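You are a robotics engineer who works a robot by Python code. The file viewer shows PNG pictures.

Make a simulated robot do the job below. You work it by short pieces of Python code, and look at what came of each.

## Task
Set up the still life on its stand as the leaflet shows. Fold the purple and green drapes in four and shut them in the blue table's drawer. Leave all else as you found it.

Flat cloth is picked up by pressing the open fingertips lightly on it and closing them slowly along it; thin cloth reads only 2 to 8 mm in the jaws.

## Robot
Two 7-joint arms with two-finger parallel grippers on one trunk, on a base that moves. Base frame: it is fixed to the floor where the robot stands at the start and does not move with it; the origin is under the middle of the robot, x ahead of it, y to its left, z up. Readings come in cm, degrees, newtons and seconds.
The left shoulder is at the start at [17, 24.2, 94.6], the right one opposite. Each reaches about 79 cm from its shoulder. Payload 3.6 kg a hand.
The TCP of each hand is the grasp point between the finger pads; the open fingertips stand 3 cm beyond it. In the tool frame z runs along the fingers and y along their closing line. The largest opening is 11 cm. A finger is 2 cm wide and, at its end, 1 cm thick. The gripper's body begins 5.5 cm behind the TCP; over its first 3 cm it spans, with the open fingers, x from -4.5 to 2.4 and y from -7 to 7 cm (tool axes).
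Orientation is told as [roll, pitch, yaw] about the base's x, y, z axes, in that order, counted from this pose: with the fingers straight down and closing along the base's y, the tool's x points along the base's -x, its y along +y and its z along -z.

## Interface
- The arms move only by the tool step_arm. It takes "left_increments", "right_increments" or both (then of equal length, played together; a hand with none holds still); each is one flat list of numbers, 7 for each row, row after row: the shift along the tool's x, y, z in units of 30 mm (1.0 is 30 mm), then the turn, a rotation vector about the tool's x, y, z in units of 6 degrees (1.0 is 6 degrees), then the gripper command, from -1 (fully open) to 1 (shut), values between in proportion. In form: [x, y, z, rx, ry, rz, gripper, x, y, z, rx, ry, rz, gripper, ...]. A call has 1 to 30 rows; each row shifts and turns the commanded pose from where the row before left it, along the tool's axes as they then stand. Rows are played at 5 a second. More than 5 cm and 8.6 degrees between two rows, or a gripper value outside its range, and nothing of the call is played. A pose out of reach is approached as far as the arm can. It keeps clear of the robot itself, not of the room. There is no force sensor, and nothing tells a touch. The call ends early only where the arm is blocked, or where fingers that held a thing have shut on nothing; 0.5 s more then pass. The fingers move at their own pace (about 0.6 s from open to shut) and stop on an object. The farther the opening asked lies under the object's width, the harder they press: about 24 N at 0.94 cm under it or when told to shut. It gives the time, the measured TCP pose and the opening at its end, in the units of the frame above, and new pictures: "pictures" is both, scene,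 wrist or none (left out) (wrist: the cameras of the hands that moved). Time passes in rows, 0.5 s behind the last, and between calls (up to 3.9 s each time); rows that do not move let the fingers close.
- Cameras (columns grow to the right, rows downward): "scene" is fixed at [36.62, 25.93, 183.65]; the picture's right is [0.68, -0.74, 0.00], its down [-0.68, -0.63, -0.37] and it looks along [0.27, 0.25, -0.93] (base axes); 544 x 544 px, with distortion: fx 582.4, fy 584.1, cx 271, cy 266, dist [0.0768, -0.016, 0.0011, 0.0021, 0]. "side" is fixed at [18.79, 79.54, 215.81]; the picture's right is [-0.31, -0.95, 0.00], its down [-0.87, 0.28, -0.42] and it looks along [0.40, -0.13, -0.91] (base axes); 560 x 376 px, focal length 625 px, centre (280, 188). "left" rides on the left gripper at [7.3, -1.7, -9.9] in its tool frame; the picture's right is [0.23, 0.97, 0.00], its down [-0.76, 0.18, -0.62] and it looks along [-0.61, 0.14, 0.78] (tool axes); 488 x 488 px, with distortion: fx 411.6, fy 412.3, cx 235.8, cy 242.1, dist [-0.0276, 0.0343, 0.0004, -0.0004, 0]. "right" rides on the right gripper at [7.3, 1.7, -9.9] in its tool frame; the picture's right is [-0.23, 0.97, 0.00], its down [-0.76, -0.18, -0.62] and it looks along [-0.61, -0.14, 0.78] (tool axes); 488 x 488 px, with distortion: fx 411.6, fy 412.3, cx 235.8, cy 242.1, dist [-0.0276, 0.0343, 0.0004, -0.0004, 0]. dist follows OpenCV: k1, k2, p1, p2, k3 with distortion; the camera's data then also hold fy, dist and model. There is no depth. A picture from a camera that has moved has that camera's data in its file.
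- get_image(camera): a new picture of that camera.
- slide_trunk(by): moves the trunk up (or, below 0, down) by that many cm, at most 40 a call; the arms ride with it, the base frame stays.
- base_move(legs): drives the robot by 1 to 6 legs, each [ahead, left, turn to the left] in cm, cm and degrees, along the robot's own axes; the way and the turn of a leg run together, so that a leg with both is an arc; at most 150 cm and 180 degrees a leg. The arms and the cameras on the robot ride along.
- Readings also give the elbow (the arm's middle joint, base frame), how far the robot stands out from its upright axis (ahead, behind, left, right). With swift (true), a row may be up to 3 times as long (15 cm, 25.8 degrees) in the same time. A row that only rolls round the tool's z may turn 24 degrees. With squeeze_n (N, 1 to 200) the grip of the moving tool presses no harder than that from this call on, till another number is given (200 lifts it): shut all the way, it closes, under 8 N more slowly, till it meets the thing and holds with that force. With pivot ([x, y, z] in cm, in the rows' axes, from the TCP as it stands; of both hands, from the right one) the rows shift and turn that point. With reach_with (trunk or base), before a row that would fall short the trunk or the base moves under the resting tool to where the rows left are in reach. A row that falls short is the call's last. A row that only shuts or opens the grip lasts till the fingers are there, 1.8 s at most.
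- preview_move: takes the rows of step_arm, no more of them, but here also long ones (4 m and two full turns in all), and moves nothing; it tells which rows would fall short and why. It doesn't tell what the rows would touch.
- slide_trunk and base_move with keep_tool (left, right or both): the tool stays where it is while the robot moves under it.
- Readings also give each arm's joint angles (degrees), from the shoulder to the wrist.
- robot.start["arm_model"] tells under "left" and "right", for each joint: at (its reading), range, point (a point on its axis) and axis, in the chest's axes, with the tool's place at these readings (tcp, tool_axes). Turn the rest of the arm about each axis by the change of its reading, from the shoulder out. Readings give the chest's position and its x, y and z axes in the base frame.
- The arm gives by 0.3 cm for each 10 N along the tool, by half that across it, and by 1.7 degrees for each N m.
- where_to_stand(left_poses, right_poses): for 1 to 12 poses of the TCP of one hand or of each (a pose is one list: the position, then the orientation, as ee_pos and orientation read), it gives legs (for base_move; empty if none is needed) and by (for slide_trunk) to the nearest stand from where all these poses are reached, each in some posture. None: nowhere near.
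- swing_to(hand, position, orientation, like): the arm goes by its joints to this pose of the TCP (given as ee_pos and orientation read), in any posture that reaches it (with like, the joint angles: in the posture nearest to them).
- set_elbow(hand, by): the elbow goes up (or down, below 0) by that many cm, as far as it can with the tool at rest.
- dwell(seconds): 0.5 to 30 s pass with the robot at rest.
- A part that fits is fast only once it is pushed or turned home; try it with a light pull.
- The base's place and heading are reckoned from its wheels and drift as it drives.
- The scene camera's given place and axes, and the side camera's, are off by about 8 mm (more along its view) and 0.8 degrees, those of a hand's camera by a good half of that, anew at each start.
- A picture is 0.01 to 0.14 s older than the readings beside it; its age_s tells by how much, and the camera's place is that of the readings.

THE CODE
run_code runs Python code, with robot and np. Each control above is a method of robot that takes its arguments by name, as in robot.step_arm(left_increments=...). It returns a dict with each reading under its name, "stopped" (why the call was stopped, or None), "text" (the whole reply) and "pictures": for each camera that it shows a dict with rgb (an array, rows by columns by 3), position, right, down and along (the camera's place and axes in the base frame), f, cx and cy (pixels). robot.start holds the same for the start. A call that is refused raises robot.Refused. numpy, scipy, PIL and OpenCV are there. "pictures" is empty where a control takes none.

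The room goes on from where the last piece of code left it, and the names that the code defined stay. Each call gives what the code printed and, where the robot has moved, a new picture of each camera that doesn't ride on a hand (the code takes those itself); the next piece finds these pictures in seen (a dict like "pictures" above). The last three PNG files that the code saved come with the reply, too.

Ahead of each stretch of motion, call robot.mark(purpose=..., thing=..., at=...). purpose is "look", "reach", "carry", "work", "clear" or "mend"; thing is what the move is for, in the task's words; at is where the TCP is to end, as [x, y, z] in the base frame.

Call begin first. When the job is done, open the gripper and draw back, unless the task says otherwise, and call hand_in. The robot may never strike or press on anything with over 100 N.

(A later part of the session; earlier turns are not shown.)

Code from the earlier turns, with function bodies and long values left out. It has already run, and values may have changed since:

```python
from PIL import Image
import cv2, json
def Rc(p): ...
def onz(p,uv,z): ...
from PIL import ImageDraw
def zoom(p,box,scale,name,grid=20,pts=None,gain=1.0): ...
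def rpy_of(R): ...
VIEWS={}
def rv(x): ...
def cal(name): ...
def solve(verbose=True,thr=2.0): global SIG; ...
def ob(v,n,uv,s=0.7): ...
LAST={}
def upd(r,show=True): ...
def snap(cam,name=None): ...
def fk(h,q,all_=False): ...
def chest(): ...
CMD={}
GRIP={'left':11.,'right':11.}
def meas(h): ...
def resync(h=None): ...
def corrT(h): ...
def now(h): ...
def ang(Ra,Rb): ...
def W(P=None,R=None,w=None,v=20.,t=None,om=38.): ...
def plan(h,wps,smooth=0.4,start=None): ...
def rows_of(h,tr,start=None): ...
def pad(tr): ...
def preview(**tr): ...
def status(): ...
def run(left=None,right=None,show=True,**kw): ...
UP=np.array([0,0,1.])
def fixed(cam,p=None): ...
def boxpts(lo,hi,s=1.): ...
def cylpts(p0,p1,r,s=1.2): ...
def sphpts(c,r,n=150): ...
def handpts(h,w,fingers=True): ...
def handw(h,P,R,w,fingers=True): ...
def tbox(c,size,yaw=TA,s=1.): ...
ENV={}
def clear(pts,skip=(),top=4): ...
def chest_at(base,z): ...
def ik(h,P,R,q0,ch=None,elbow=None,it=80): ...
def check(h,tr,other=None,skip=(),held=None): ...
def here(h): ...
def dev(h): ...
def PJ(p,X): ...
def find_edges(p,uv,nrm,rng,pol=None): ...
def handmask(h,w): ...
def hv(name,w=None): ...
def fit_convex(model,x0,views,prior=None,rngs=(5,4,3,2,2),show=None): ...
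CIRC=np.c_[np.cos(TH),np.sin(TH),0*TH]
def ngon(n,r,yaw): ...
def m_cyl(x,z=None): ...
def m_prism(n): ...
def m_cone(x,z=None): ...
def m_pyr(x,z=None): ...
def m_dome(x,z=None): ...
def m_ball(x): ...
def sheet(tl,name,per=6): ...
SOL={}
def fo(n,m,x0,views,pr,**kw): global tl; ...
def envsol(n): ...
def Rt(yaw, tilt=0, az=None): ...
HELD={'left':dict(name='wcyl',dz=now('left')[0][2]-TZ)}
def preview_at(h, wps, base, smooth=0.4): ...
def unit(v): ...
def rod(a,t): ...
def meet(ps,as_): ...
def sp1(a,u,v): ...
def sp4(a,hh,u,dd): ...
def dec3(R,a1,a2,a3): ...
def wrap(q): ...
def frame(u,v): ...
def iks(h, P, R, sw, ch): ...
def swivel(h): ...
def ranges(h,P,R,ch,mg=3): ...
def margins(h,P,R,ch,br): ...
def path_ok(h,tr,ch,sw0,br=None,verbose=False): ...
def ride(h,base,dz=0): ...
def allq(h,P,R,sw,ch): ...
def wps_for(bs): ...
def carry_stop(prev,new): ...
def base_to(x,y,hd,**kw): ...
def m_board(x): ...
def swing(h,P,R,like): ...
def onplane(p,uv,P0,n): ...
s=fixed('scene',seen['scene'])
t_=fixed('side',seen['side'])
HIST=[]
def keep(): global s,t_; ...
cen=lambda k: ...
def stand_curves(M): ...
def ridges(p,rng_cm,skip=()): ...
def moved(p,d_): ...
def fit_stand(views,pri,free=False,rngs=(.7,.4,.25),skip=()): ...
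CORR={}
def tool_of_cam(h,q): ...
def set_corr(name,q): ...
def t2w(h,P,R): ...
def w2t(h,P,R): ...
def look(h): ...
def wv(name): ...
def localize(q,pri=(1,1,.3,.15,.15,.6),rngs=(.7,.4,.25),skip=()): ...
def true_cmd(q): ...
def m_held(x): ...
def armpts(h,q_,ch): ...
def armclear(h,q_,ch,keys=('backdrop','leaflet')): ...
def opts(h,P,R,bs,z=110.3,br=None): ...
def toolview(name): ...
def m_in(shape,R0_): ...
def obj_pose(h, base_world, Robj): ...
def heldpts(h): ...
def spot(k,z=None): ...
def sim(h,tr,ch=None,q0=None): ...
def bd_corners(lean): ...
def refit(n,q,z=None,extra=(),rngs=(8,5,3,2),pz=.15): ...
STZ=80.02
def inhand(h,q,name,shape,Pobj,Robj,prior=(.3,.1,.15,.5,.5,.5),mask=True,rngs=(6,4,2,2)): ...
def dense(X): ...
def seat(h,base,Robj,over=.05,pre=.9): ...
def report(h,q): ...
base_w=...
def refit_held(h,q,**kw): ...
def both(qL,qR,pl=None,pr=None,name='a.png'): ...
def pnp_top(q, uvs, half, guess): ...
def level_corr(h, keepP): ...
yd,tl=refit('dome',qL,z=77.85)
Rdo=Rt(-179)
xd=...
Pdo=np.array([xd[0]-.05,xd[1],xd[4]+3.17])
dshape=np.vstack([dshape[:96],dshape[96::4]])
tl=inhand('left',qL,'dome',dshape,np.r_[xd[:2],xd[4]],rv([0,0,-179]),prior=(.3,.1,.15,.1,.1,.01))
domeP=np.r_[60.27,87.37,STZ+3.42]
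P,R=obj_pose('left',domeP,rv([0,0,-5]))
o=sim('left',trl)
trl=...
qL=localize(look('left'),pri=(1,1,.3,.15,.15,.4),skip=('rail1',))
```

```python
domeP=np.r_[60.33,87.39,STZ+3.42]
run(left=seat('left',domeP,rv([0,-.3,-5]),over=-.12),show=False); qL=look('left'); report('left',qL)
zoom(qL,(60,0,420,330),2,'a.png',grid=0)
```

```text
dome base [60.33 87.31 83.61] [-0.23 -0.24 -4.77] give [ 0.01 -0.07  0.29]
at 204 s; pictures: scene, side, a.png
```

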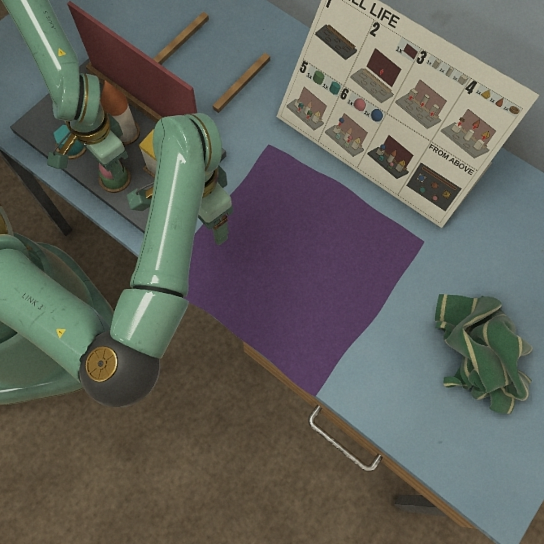

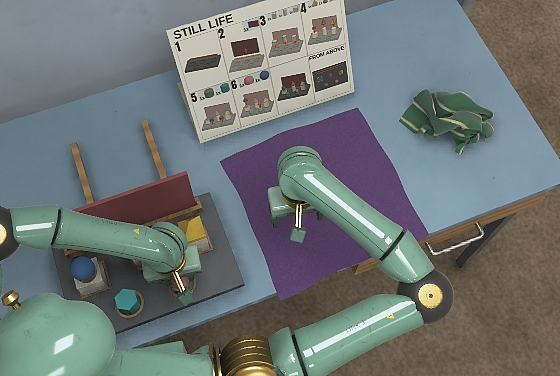

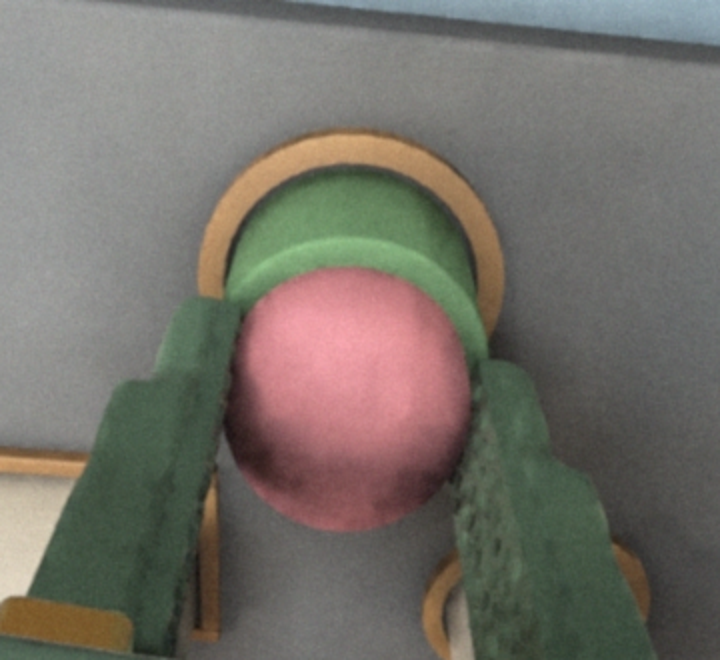

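```python
HELD.pop('left'); ENV['dome']=dshape+domeP
level_corr('left',now('left')[0]); Pl,Rl=now('left')
robot.mark(purpose='clear',thing='pink dome',at=[58,92,100])
run(left=plan('left',[W(Pl+[0,0,.25],w=7,t=.7),W(Pl+[-.6,0,6],v=12),W([57,100,100],Rt(-20),w=6)]),show=False)
sP=HIST[0][1];tP=HIST[0][2]
def cloth_mask(p,kind):
    hsv=cv2.cvtColor(p['rgb'],cv2.COLOR_RGB2HSV).astype(int); H_,S_,V_=hsv[...,0],hsv[...,1],hsv[...,2]
    m=((H_>125)&(H_<160)&(S_>45)) if kind=='purple' else (((H_>15)&(H_<88)&(S_>25)))
    return m
def ortho(p,z,x0=45,x1=105,y0=-12,y1=82,k=10,name=None,pts=None,gain=1.):
    # top view on the plane z: up = +x, left = +y
    xs=np.arange(x1,x0,-1/k);ys=np.arange(y1,y0,-1/k); X,Y=np.meshgrid(xs,ys,indexing='ij'); Q=np.c_[X.ravel(),Y.ravel(),np.full(X.size,z)]
    uv=PJ(p,Q); Qc=(Q-p['position'])@Rc(p).T; bad=(Qc[:,2]<1)|(np.hypot(Qc[:,0],Qc[:,1])>1.2*Qc[:,2]); uv[bad]=-10; uv=uv.reshape(*X.shape,2).astype(np.float32)
    im=cv2.remap(p['rgb'],uv[...,0],uv[...,1],cv2.INTER_CUBIC); im=Image.fromarray(np.clip(im*float(gain),0,255).astype(np.uint8)); dr=ImageDraw.Draw(im)
    for x in range(int(np.ceil(x0/5)*5),int(x1),5):
        dr.text((2,(x1-x)*k-5),str(x),fill=(255,255,0))
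        for y in range(int(np.ceil(y0/5)*5),int(y1),5): u,v=(y1-y)*k,(x1-x)*k; dr.line([u-2,v,u+2,v],fill=(255,255,0));dr.line([u,v-2,u,v+2],fill=(255,255,0))
    for y in range(int(np.ceil(y0/5)*5),int(y1),5): dr.text(((y1-y)*k-6,2),str(y),fill=(255,255,0))
    if pts is not None:
        for q_ in np.atleast_2d(pts): u,v=(y1-q_[1])*k,(x1-q_[0])*k; dr.ellipse([u-3,v-3,u+3,v+3],outline=(255,0,0))
    if name: im.save(name)
    return im
CZ=78.15
ortho(sP,CZ,k=12,name='a.png',gain=1.4);ortho(tP,CZ,k=12,name='b.png',gain=1.3)
```

```text
at 206 s; pictures: scene, side, a.png, b.png
```

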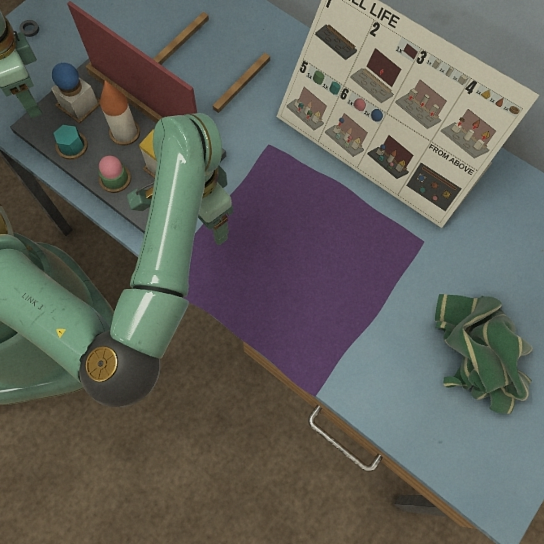

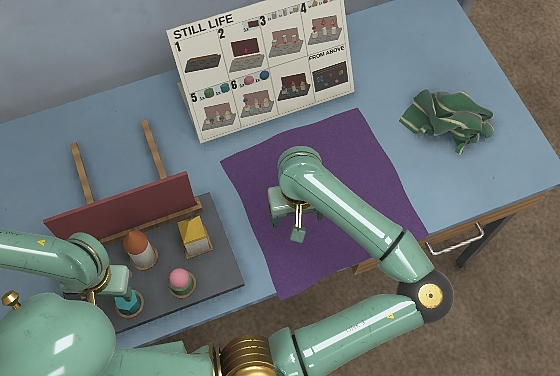

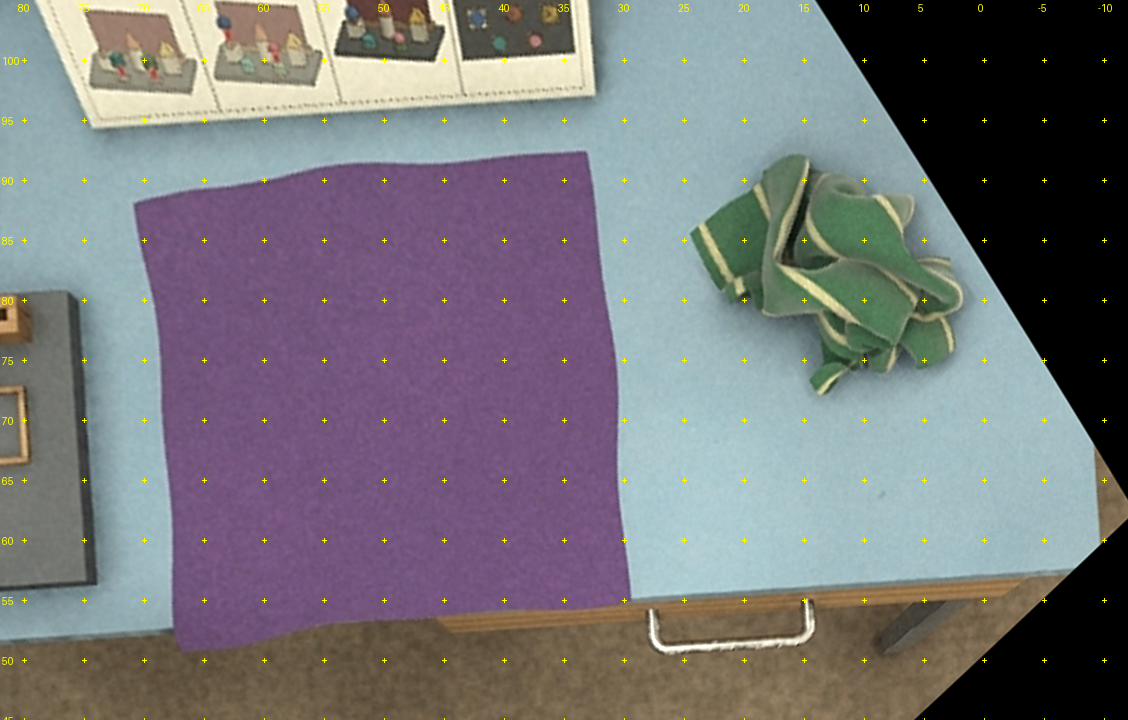

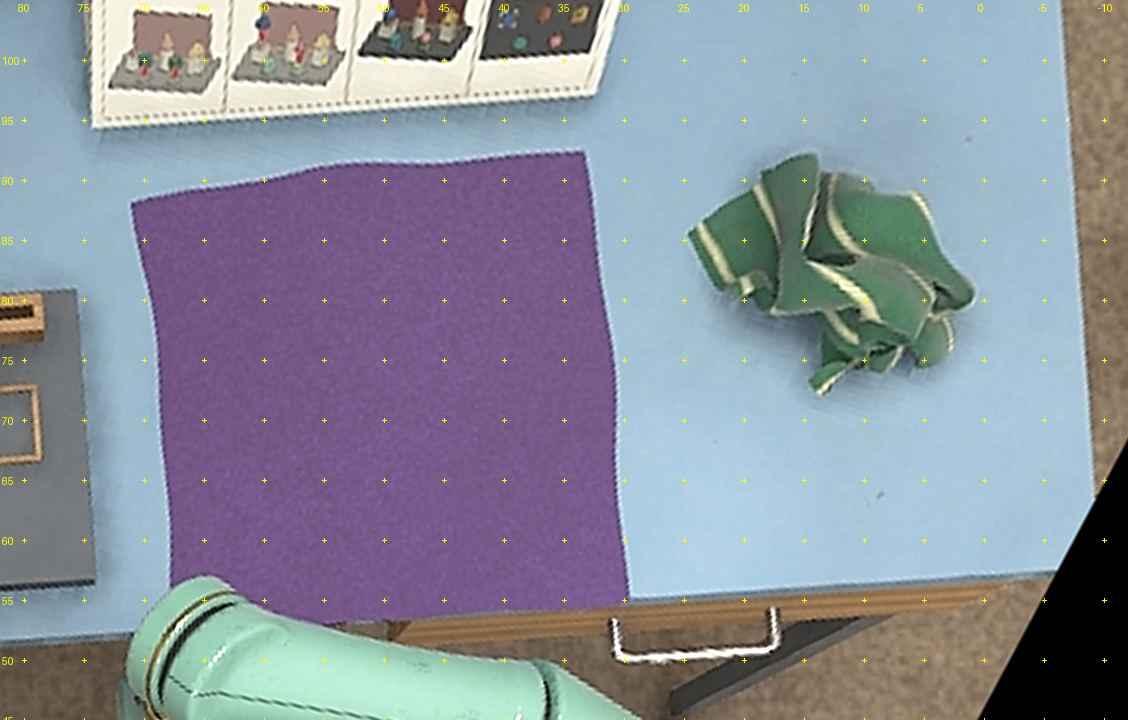

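```python
PC=dict(BL=np.array([88.1,70.9,0]),BR=np.array([92.4,33.2,0]),FR=np.array([54.9,29.5,0]),FL=np.array([50.8,67.2,0]))
def fold_path(tip0,tip1,ctr,inset,R0_,tilt,z0,z1,peak,n=6):
    # fingertip point from inset inside one corner to inset inside the other, on a low arch
    a0=tip0+unit(ctr-tip0)*inset; a1=tip1+unit(ctr-tip1)*inset; dirn=unit(a1-a0); ax=np.cross(UP,dirn); out=[]
    for f_ in np.linspace(0,1,n+1):
        u=(1-np.cos(np.pi*f_))/2*.6+f_*.4; z=z0+(z1-z0)*f_+peak*(.6*np.sin(np.pi*f_)+.4*(1-abs(2*f_-1)))
        R=rv(ax*tilt*min(1,f_*1.3))@R0_; out.append((a0+(a1-a0)*u+[0,0,z]-3*R[:,2],R))
    return out
ctr=sum(PC.values())/4
FP={'left':fold_path(PC['BL'],PC['FL'],ctr,7,Rt(-39),30,78.1,80,12),'right':fold_path(PC['BR'],PC['FR'],ctr,7,Rt(51),30,78.1,80,12)}
for h in FP: print(h,np.array([p for p,_ in FP[h]]),FP[h][-1][1][:,2])
for bs,z in(([26,48,5],120),([22,48,5],112),([30,48,5],124)):
    print(bs,z)
    for h in FP:
        for i in(0,3,6): print('  ',h,i,opts(h,*FP[h][i],bs,z))
for P,R in FP['left']: print(clear(handw('left',P,R,1),top=3))
```

```text
left [[83.73 65.43 81.1 ]
 [80.45 65.11 86.6 ]
 [75.26 64.61 91.09]
 [68.98 64.   93.88]
 [62.7  63.39 91.5 ]
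 [57.66 62.9  87.48]
 [54.72 62.62 82.6 ]] [ 0.5   0.05 -0.87]
right [[86.97 37.62 81.1 ]
 [83.68 37.31 86.6 ]
 [78.46 36.8  91.09]
 [72.13 36.19 93.88]
 [65.82 35.58 91.5 ]
 [60.75 35.1  87.48]
 [57.79 34.81 82.6 ]] [ 0.5   0.05 -0.87]
[26, 48, 5] 120
   left 0 L=56.9 | -10: m34 c6 (99,-90,21) | 10: m34 c6 (112,-79,19) | 30: m23 c7 (127,-69,13) | 50: m4 c8 (145,-60,5) | 70: -
   left 3 L=34.1 | -10: m21 c18 (90,-111,75) | 10: m21 c19 (88,-90,75) | 30: m19 c20 (86,-69,76) | 50: m4 c21 (83,-49,79) | 70: -
   left 6 L=27.5 | -10: m7 c18 (53,-118,109) | 10: m7 c16 (56,-110,123) | 30: m2 c17 (56,-100,136) | 50: - | 70: -
   right 0 L=57.1 | -10: m37 c14 (99,-90,15) | 10: m37 c14 (112,-79,12) | 30: m23 c14 (127,-69,7) | 50: m4 c14 (146,-60,0) | 70: -
   right 3 L=33.7 | -10: m20 c38 (88,-107,66) | 10: m20 c38 (86,-87,67) | 30: m0 c38 (84,-67,68) | 50: m0 c38 (80,-47,72) | 70: -
   right 6 L=26.3 | -10: m4 c48 (44,-110,94) | 10: m4 c45 (46,-105,110) | 30: m0 c42 (47,-98,125) | 50: - | 70: -
[22, 48, 5] 112
   left 0 L=55.3 | -10: m37 c4 (107,-102,30) | 10: m37 c5 (118,-88,26) | 30: m24 c6 (132,-76,19) | 50: m5 c8 (148,-65,9) | 70: -
   left 3 L=33.9 | -10: m21 c16 (107,-120,80) | 10: m0 c18 (104,-96,74) | 30: m21 c20 (102,-73,69) | 50: m8 c21 (103,-52,64) | 70: -
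   left 6 L=22.6 | -10: - | 10: - | 30: - | 50: - | 70: -
   right 0 L=55.4 | -10: m41 c14 (107,-102,24) | 10: m41 c14 (118,-88,19) | 30: m24 c14 (132,-76,12) | 50: m5 c14 (148,-66,3) | 70: -
   right 3 L=33.3 | -10: m19 c38 (106,-116,70) | 10: m1 c38 (102,-93,64) | 30: m3 c38 (101,-70,60) | 50: m2 c38 (101,-48,55) | 70: -
   right 6 L=20.8 | -10: - | 10: - | 30: - | 50: - | 70: -
[30, 48, 5] 124
   left 0 L=56.4 | -10: m36 c6 (94,-86,22) | 10: m35 c6 (107,-74,20) | 30: m21 c8 (122,-63,15) | 50: m3 c9 (140,-53,7) | 70: -
   left 3 L=33.2 | -10: m19 c18 (81,-107,76) | 10: m19 c19 (79,-89,80) | 30: m16 c20 (76,-70,84) | 50: m1 c21 (71,-51,91) | 70: -
   left 6 L=29.7 | -10: m11 c17 (45,-114,113) | 10: m7 c15 (50,-109,129) | 30: - | 50: - | 70: -
   right 0 L=56.6 | -10: m38 c14 (94,-85,16) | 10: m37 c14 (107,-74,14) | 30: m22 c14 (122,-64,9) | 50: m3 c14 (140,-54,1) | 70: -
   right 3 L=32.9 | -10: m18 c38 (80,-105,68) | 10: m18 c38 (78,-86,72) | 30: m14 c38 (74,-67,77) | 50: - | 70: -
   right 6 L=28.7 | -10: m9 c48 (36,-108,99) | 10: m9 c43 (41,-105,117) | 30: - | 50: - | 70: -
[(0.1, 'table'), (6.5, 'leaflet'), (8.6, 'backdrop')]
[(5.4, 'table'), (8.7, 'backdrop'), (9.7, 'stand')]
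[(8.0, 'backdrop'), (9.8, 'table'), (12.4, 'stand')]
[(11.4, 'backdrop'), (12.5, 'table'), (13.0, 'pyr')]
[(10.0, 'table'), (13.1, 'stand'), (13.5, 'pyr')]
[(6.0, 'table'), (10.8, 'stand'), (14.5, 'pyr')]
[(1.1, 'table'), (9.4, 'stand'), (15.8, 'pyr')]
at 206 s; pictures: none, as the robot has not moved
```

```python
robot.mark(purpose='reach',thing='purple drape: far corners',at=FP['left'][0][0].tolist())
r=upd(robot.slide_trunk(by=10),False); resync()
r=base_w(25.5,48,5); status(); keep()
qL=look('left');qR=look('right');true_cmd(qL);true_cmd(qR)
pc=np.array([PC[k]+[0,0,CZ] for k in PC])
both(qL,qR,PJ(qL,pc),PJ(qR,pc))
zoom(t_,(0,150,260,370),4,'b.png',grid=0)
```

```text
left world [ 57.42  49.81 110.16] [ 0.3 -0.2 -6.7] meas-cmd [0. 0. 0.] [0. 0. 0.] w 5.99 q [138.3, 10.5, -107.5, 120.0, 144.7, -77.2, 105.0] elb [54.4, 76.68, 139.69]
right world [ 69.78  12.88 110.05] [-0.2 -0.6  5.7] meas-cmd [0. 0. 0.] [0. 0. 0.] w 7.96 q [112.0, 75.9, -88.5, 114.8, 145.1, -128.1, 85.5] elb [46.9, -5.09, 122.7]
t 212.6 base [25.93, 47.14, 4.7] chest [30.51, 47.45, 120.31]
pose-cmd [ 0.01  0.05 -0.08] [-0.11 -0.01 -0.01]
pose-cmd [-0.07  0.03  0.01] [-0.06  0.04 -0.03]
at 213 s; pictures: scene, side, a.png, b.png
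```

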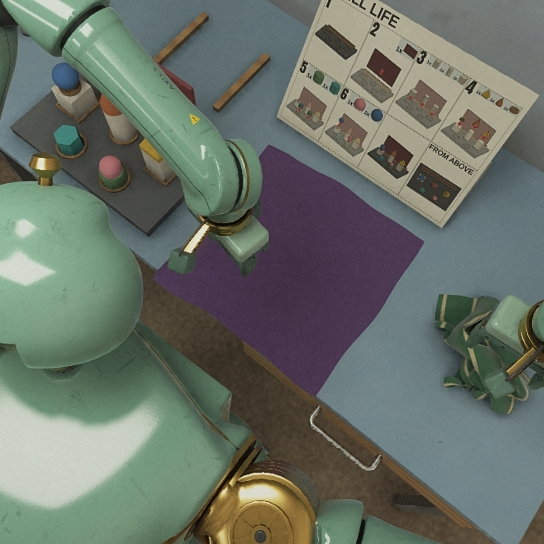

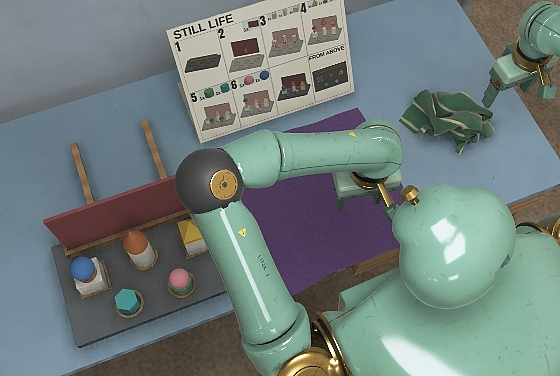

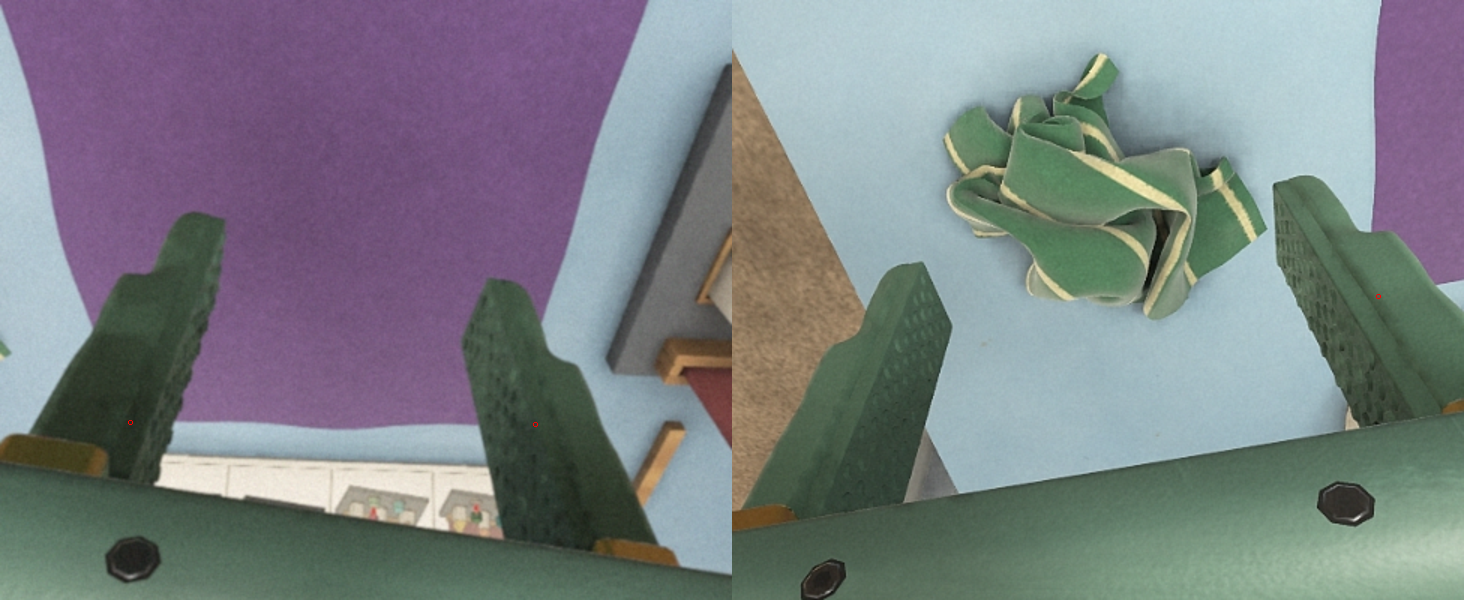

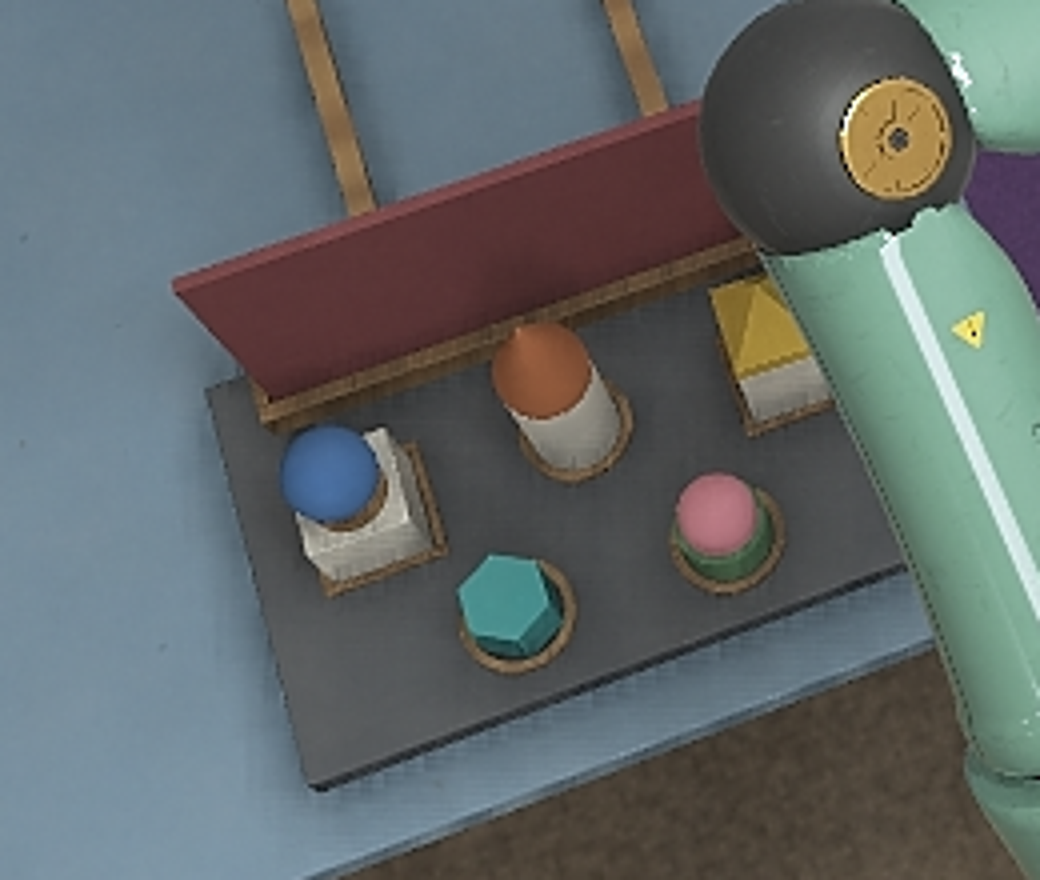

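```python
GRN1=qR
DL=unit(PC['BL']-ctr);DR=unit(PC['BR']-ctr); DD={'left':DL,'right':DR}; RP={'left':Rt(np.degrees(np.arctan2(DL[1],DL[0]))-90),'right':Rt(np.degrees(np.arctan2(DR[1],DR[0]))+90)}
TIP={'left':PC['BL'].copy(),'right':PC['BR'].copy()}
pre={h:TIP[h]-4.3*DD[h]+[0,0,CZ+3+5] for h in TIP}
trl=plan('left',[W(pre['left']+[-4,-2,8],RP['left'],w=6),W(pre['left'],v=14)]);trr=plan('right',[W(pre['right']+[-4,-4,9],RP['right'],w=6),W(pre['right'],v=14)])
check('left',trl,trr);check('right',trr);o=sim('left',trl);o=sim('right',trr);r=preview(left=trl,right=trr)
if 'every row' in r['text']:
    run(left=trl,right=trr); qL=look('left');qR=look('right');true_cmd(qL);true_cmd(qR)
    Image.fromarray(np.hstack([zoom(qL,(0,0,488,400),1.6,None,pts=PJ(qL,pc[:1])),zoom(qR,(0,0,488,400),1.6,None,pts=PJ(qR,pc[1:2]))])).save('a.png')
```

```text
left 14 rows; least clearance: [(5.2, 'table', 13), (6.4, 'backdrop', 13), (7.0, 'leaflet', 13), (8.7, 'stand', 13), (13.0, 'rail', 9), (15.4, 'other hand', 11)]
right 13 rows; least clearance: [(5.1, 'table', 12), (5.6, 'leaflet', 12), (34.6, 'stand', 12), (36.8, 'backdrop', 12)]
left min-norm sim: end [  90.   14. -108.   51.  120.  -82.   16.] elbow [ 60.45  79.01 114.81] arm clearance [39. 37. 33. 30. 27. 24. 21. 18. 16. 14. 12. 10.  9.  8.] err 0.0
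right min-norm sim: end [ 79.  15. -80.  47. 103. -98.  16.] elbow [ 64.13  20.7  110.63] arm clearance [47. 44. 41. 37. 33. 30. 26. 23. 21. 19. 17. 15. 15.] err 0.0
14 rows: every row is in reach
left world [85.32 67.53 86.19] [  0.    0.1 -38.6] meas-cmd [-0.09 -0.01  0.04] [0.1 0.1 0.1] w 5.99 q [89.3, 14.5, -107.1, 51.9, 119.3, -82.9, 17.1] elb [60.4, 79.41, 114.7]
right world [89.12 35.97 86.08] [ 0.1  0.1 50.7] meas-cmd [ 0.06  0.05 -0.07] [-0.   0.2 -0.1] w 5.96 q [78.8, 14.9, -79.8, 46.9, 103.1, -97.9, 16.3] elb [64.11, 20.7, 110.6]
t 215.8 base [25.93, 47.14, 4.7] chest [30.56, 47.52, 120.28]
pose-cmd [-0.06  0.08 -0.04] [-0.08  0.06  0.06]
pose-cmd [-0.03  0.06 -0.02] [-0.01  0.18 -0.11]
at 216 s; pictures: scene, side, a.png
```

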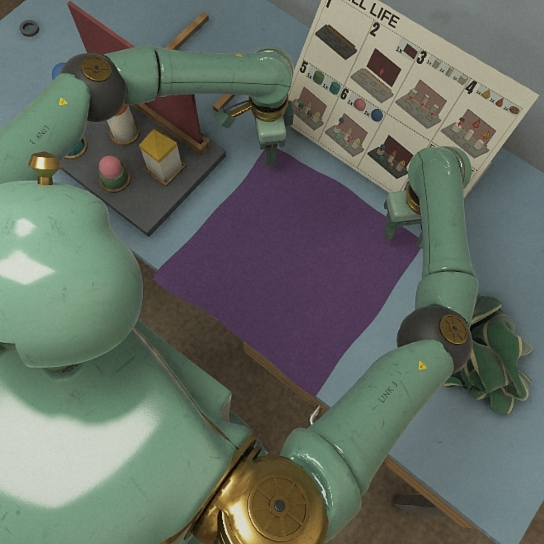

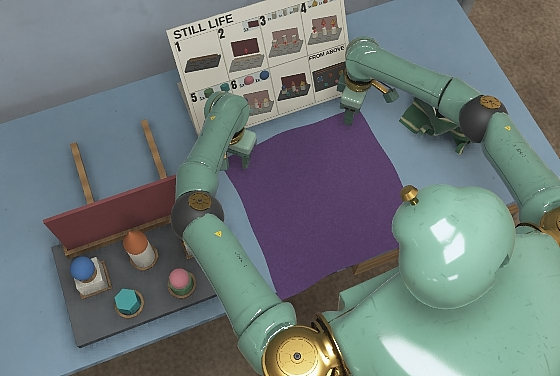

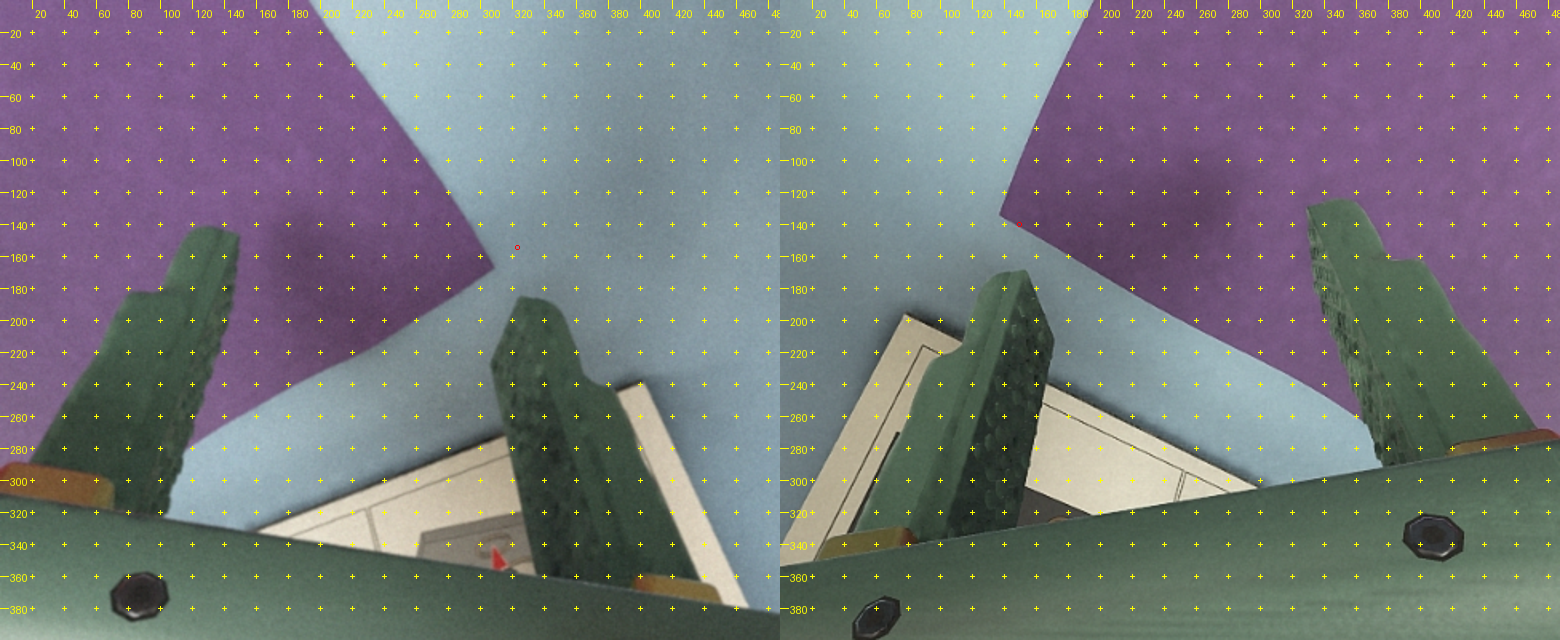

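```python
def shift_corr(q,pairs):
    h=q['hand']; d_=np.array([np.array(X)-onz(q,uv,X[2]) for uv,X in pairs]); print(h,'shift',d_[:,:2].round(2).tolist()); Rd,t=CORR[h]; CORR[h]=(Rd,t+d_.mean(0)); VIEWS[q['name']]['corr']=CORR[h]; return wv(q['name'])
qL=shift_corr(qL,[((308.7,166.7),pc[0]),((401.5,237.5),[94.35,74.3,78.3])]);qR=shift_corr(qR,[((137,134),pc[1]),((78,195.5),[97.1,32.5,78.3])])
TIP={'left':onz(qL,(308.7,166.7),CZ)*[1,1,0],'right':onz(qR,(137,134),CZ)*[1,1,0]}; print(TIP)
PP={h:TIP[h]-4.3*DD[h]+[0,0,CZ+3-.15] for h in TIP}
robot.mark(purpose='work',thing='purple drape: pinch the far corners',at=PP['left'].tolist())
run(**{h:plan(h,[W(PP[h]+[0,0,1.2],RP[h],t=.6),W(PP[h],v=2.5)],smooth=.2) for h in PP})
def give(h):
    q=look(h); return VIEWS[q['name']]['P']-CMD[h][0],q
gL,qL=give('left');gR,qR=give('right');print(gL,gR); both(qL,qR)
```

```text
left shift [[-0.33, 0.82], [-0.08, 1.06]]
right shift [[-0.09, 0.58], [0.04, 0.66]]
{'left': array([88.22, 71.02,  0.  ]), 'right': array([92.46, 33.24,  0.  ])}
left world [85.58 67.61 81.06] [  0.    0.  -38.5] meas-cmd [ 0.04 -0.06  0.06] [0.  0.  0.2] w 5.99 q [82.2, 8.0, -105.5, 38.7, 116.5, -79.3, 10.2] elb [60.2, 75.8, 110.99]
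right world [89.27 36.02 81.1 ] [ 0.   0.  50.7] meas-cmd [0.14 0.06 0.1 ] [-0.   0.  -0.1] w 5.96 q [74.9, 10.4, -79.3, 35.9, 98.2, -90.3, 7.2] elb [63.5, 23.1, 108.5]
t 217.8 base [25.93, 47.14, 4.7] chest [30.54, 47.51, 120.28]
[ 0.06  0.01 -0.  ] [0.06 0.08 0.12]
at 218 s; pictures: scene, side, a.png
```

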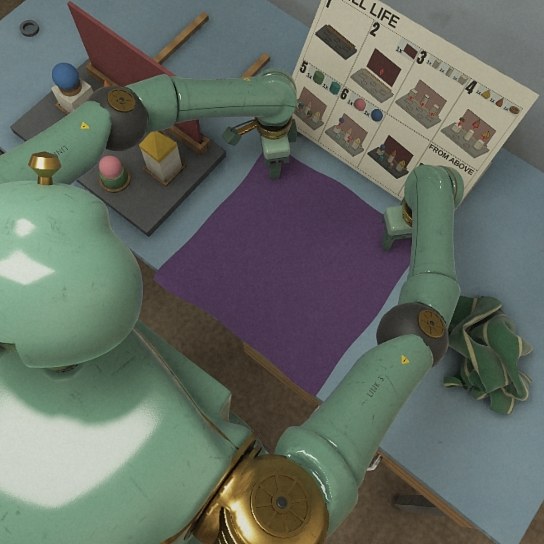

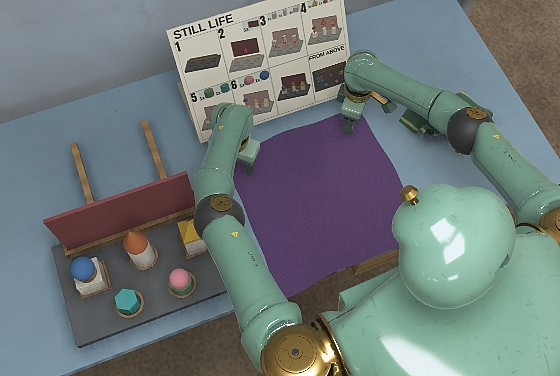

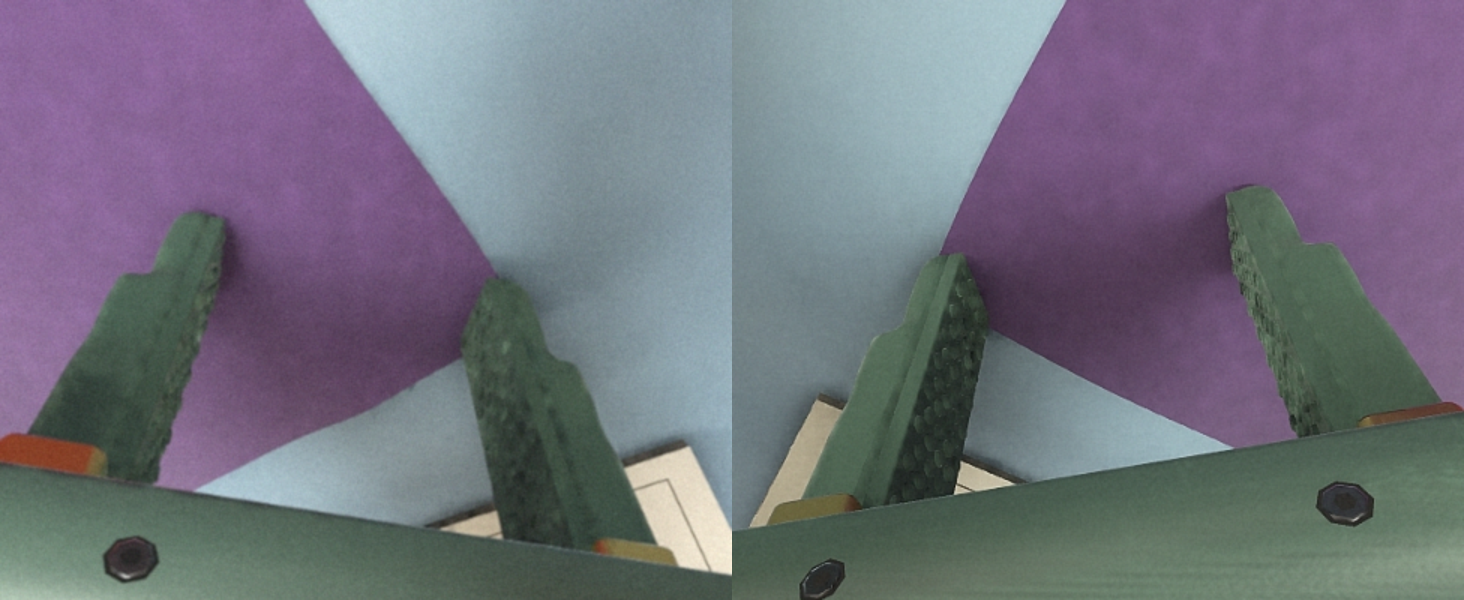

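```python
PP['left'][2]-=.28;PP['right'][2]-=.1
run(**{h:plan(h,[W(PP[h],t=.2)],smooth=.001) for h in PP},show=False)
gL,qL=give('left');gR,qR=give('right');print(gL,gR)
def pinch_rows(h,shift_dir,frac=1.,step=.6,w0=None):
    # close in steps the gripper can make; frac=1 keeps the finger on the shift side still
    w0=GRIP[h] if w0 is None else w0; n=int(np.ceil(w0/step)); ws=list(np.linspace(w0,0,n+1)[1:])+[0,0]; P,R=now(h)
    return [(*w2t(h,P+shift_dir*frac*(w0-max(w,.4))/2,R),float(w)) for w in ws]
if min(gL[2],gR[2])>0.08:
    run(**{h:pinch_rows(h,-DD[h]) for h in PP}); gL,qL=give('left');gR,qR=give('right');print(gL,gR)
both(qL,qR)
```

```text
[0.08 0.04 0.22] [0.04 0.07 0.21]
left world [83.9  65.46 81.02] [ -0.   -0.1 -38.5] meas-cmd [ 0.11 -0.02  0.3 ] [-0.1 -0.1  0.2] w 0.22 q [84.3, 9.5, -109.7, 47.9, 116.2, -76.5, 16.8] elb [60.28, 76.59, 111.87]
right world [87.16 37.68 81.08] [-0.1 -0.3 50.7] meas-cmd [ 0.2  -0.05  0.18] [ 0.1 -0.3 -0.1] w 0.0 q [73.6, 14.0, -80.4, 47.5, 97.4, -91.5, 15.8] elb [63.2, 21.21, 107.9]
t 221.1 base [25.93, 47.14, 4.7] chest [30.5, 47.51, 120.31]
[0.15 0.06 0.25] [ 0.13 -0.01  0.22]
at 221 s; pictures: scene, side, a.png
```

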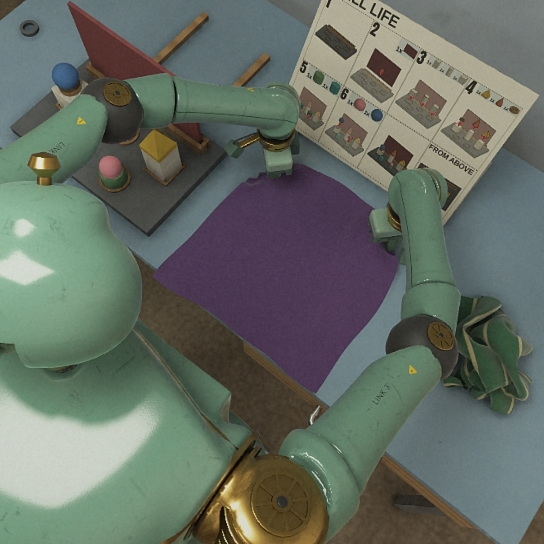

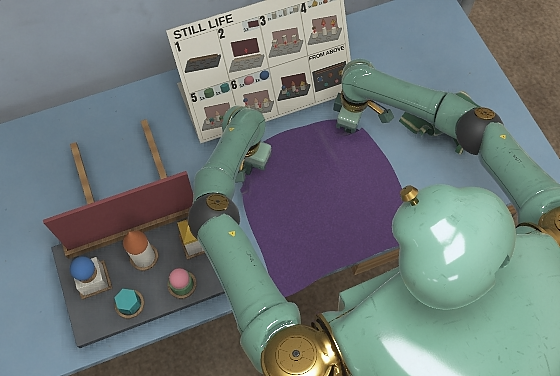

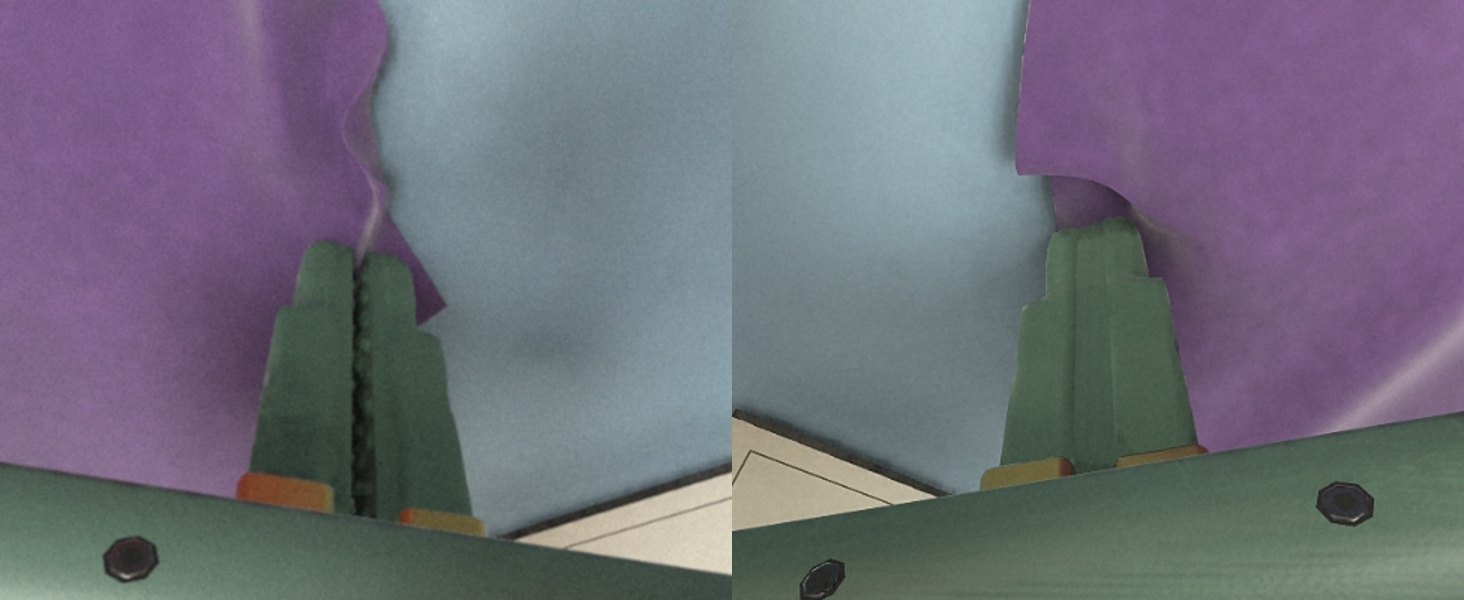

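```python
keep()
Image.fromarray(np.hstack([zoom(qL,(130,0,370,330),3.2,None,grid=0,gain=1.3),zoom(qR,(130,0,370,330),3.2,None,grid=0,gain=1.3)])).save('a.png')
Image.fromarray(np.hstack([ortho(s,CZ,45,100,22,80,k=12,gain=1.7),ortho(t_,CZ,45,100,22,80,k=12,gain=1.5)])).save('b.png')
```

```text
at 221 s; pictures: a.png, b.png
```

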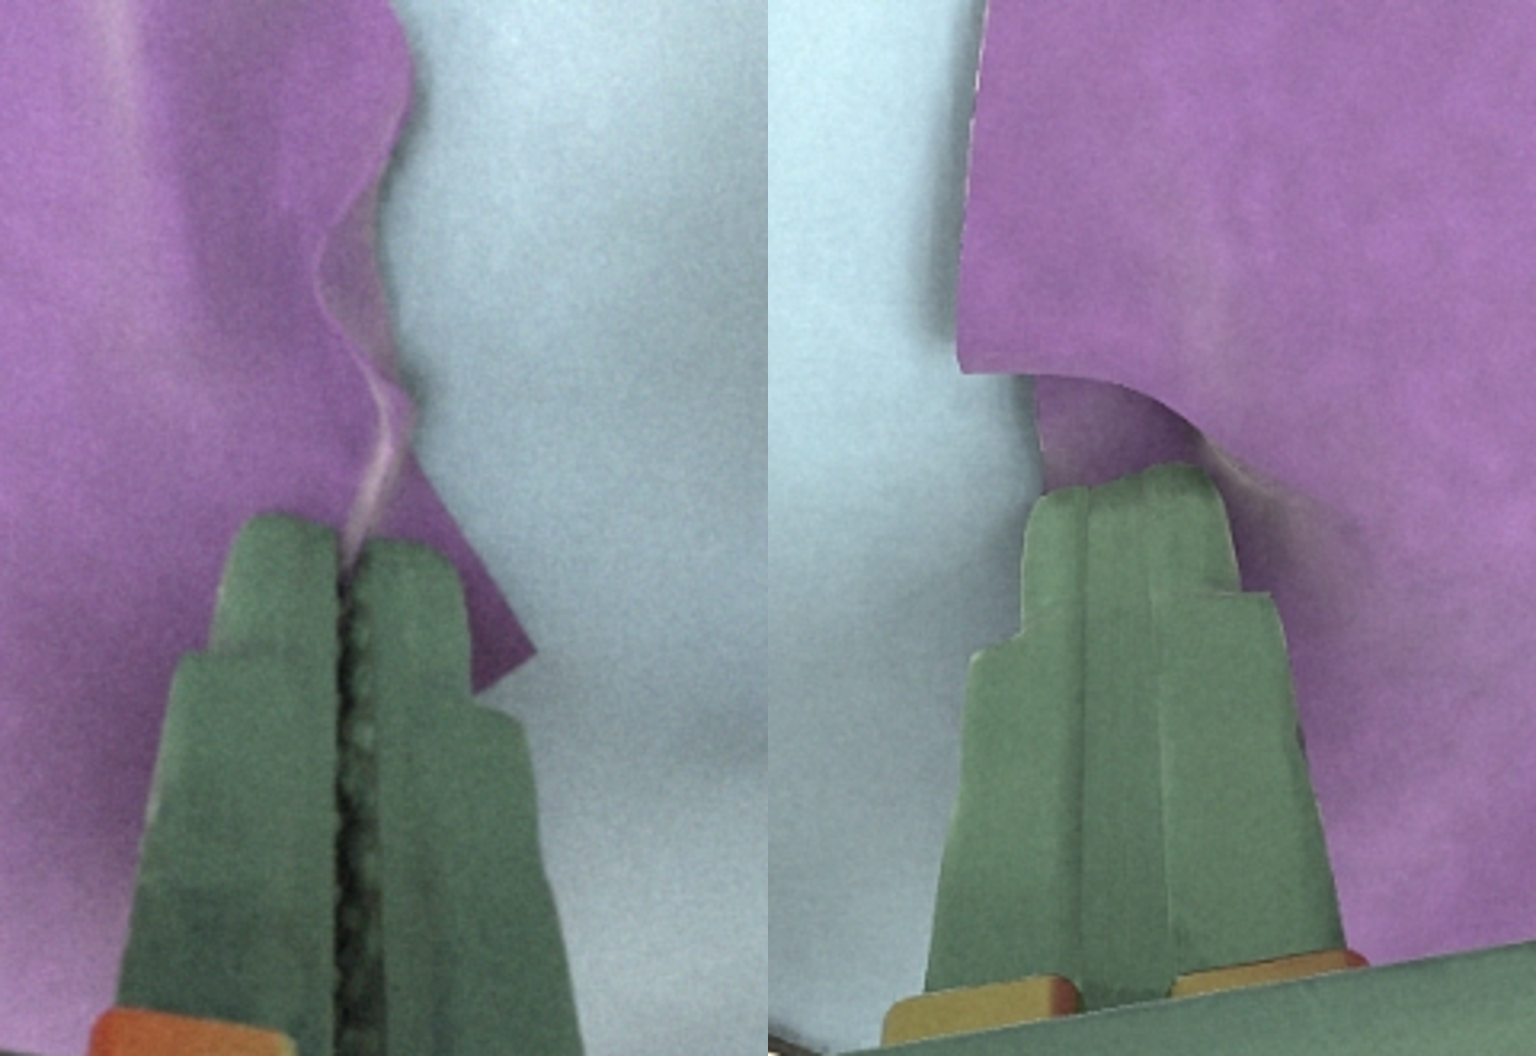

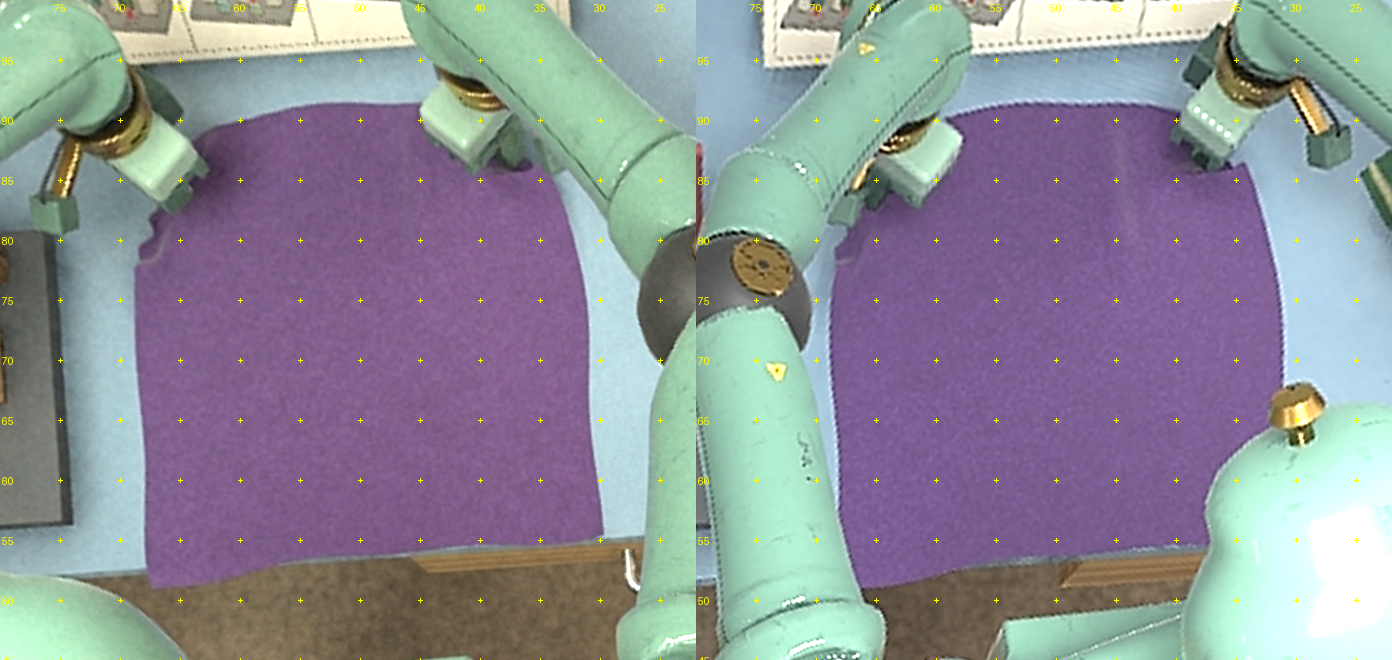

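```python
robot.mark(purpose='mend',thing='purple drape: far right corner',at=PP['right'].tolist())
P,R=now('right'); CU=unit((PC['BR']+PC['BL']-PC['FR']-PC['FL'])); CV=np.cross(UP,CU); cy=np.degrees(np.arctan2(CU[1],CU[0])); print(cy)
trr=[(*w2t('right',P+DR*w/2+[0,0,.05],R),float(w)) for w in(.9,1.8,2.7,3.6,4.5,5.3,5.8,5.8)]
st=trr[-1]; Rn=Rt(cy+90); Pn=TIP['right']-CU*3.1+CV*1.9+[0,0,CZ+3]
trr+=plan('right',[W(P+DR*2.9+[0,0,1.5],v=8),W(Pn+[0,0,2.5],Rn,w=4.5)],start=st,smooth=.2)
check('right',trr[8:])
run(right=trr); qR=look('right'); true_cmd(qR); keep()
zoom(qR,(0,0,488,400),2,'a.png',gain=1.2);ortho(t_,CZ,45,100,22,80,k=10,gain=1.5,name='b.png')
```

```text
5.649914548044835
right 8 rows; least clearance: [(0.7, 'table', 0), (3.6, 'leaflet', 0), (33.4, 'stand', 0), (36.0, 'rail', 0)]
left world [83.9  65.45 81.02] [ -0.   -0.1 -38.6] meas-cmd [ 0.11 -0.03  0.3 ] [-0.1 -0.1  0.1] w 0.22 q [84.2, 9.4, -109.7, 47.7, 116.3, -76.5, 16.7] elb [60.28, 76.59, 111.87]
right world [89.29 34.85 83.7 ] [-0.2 -0.2 95.8] meas-cmd [0.1  0.03 0.05] [ 0.2 -0.1  0.2] w 4.48 q [75.9, 15.2, -77.5, 43.8, 99.3, -94.8, -33.7] elb [63.59, 20.49, 109.3]
t 224.7 base [25.93, 47.14, 4.7] chest [30.5, 47.51, 120.35]
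pose-cmd [0.03 0.05 0.07] [ 0.24 -0.03  0.17]
at 225 s; pictures: scene, side, a.png, b.png
```

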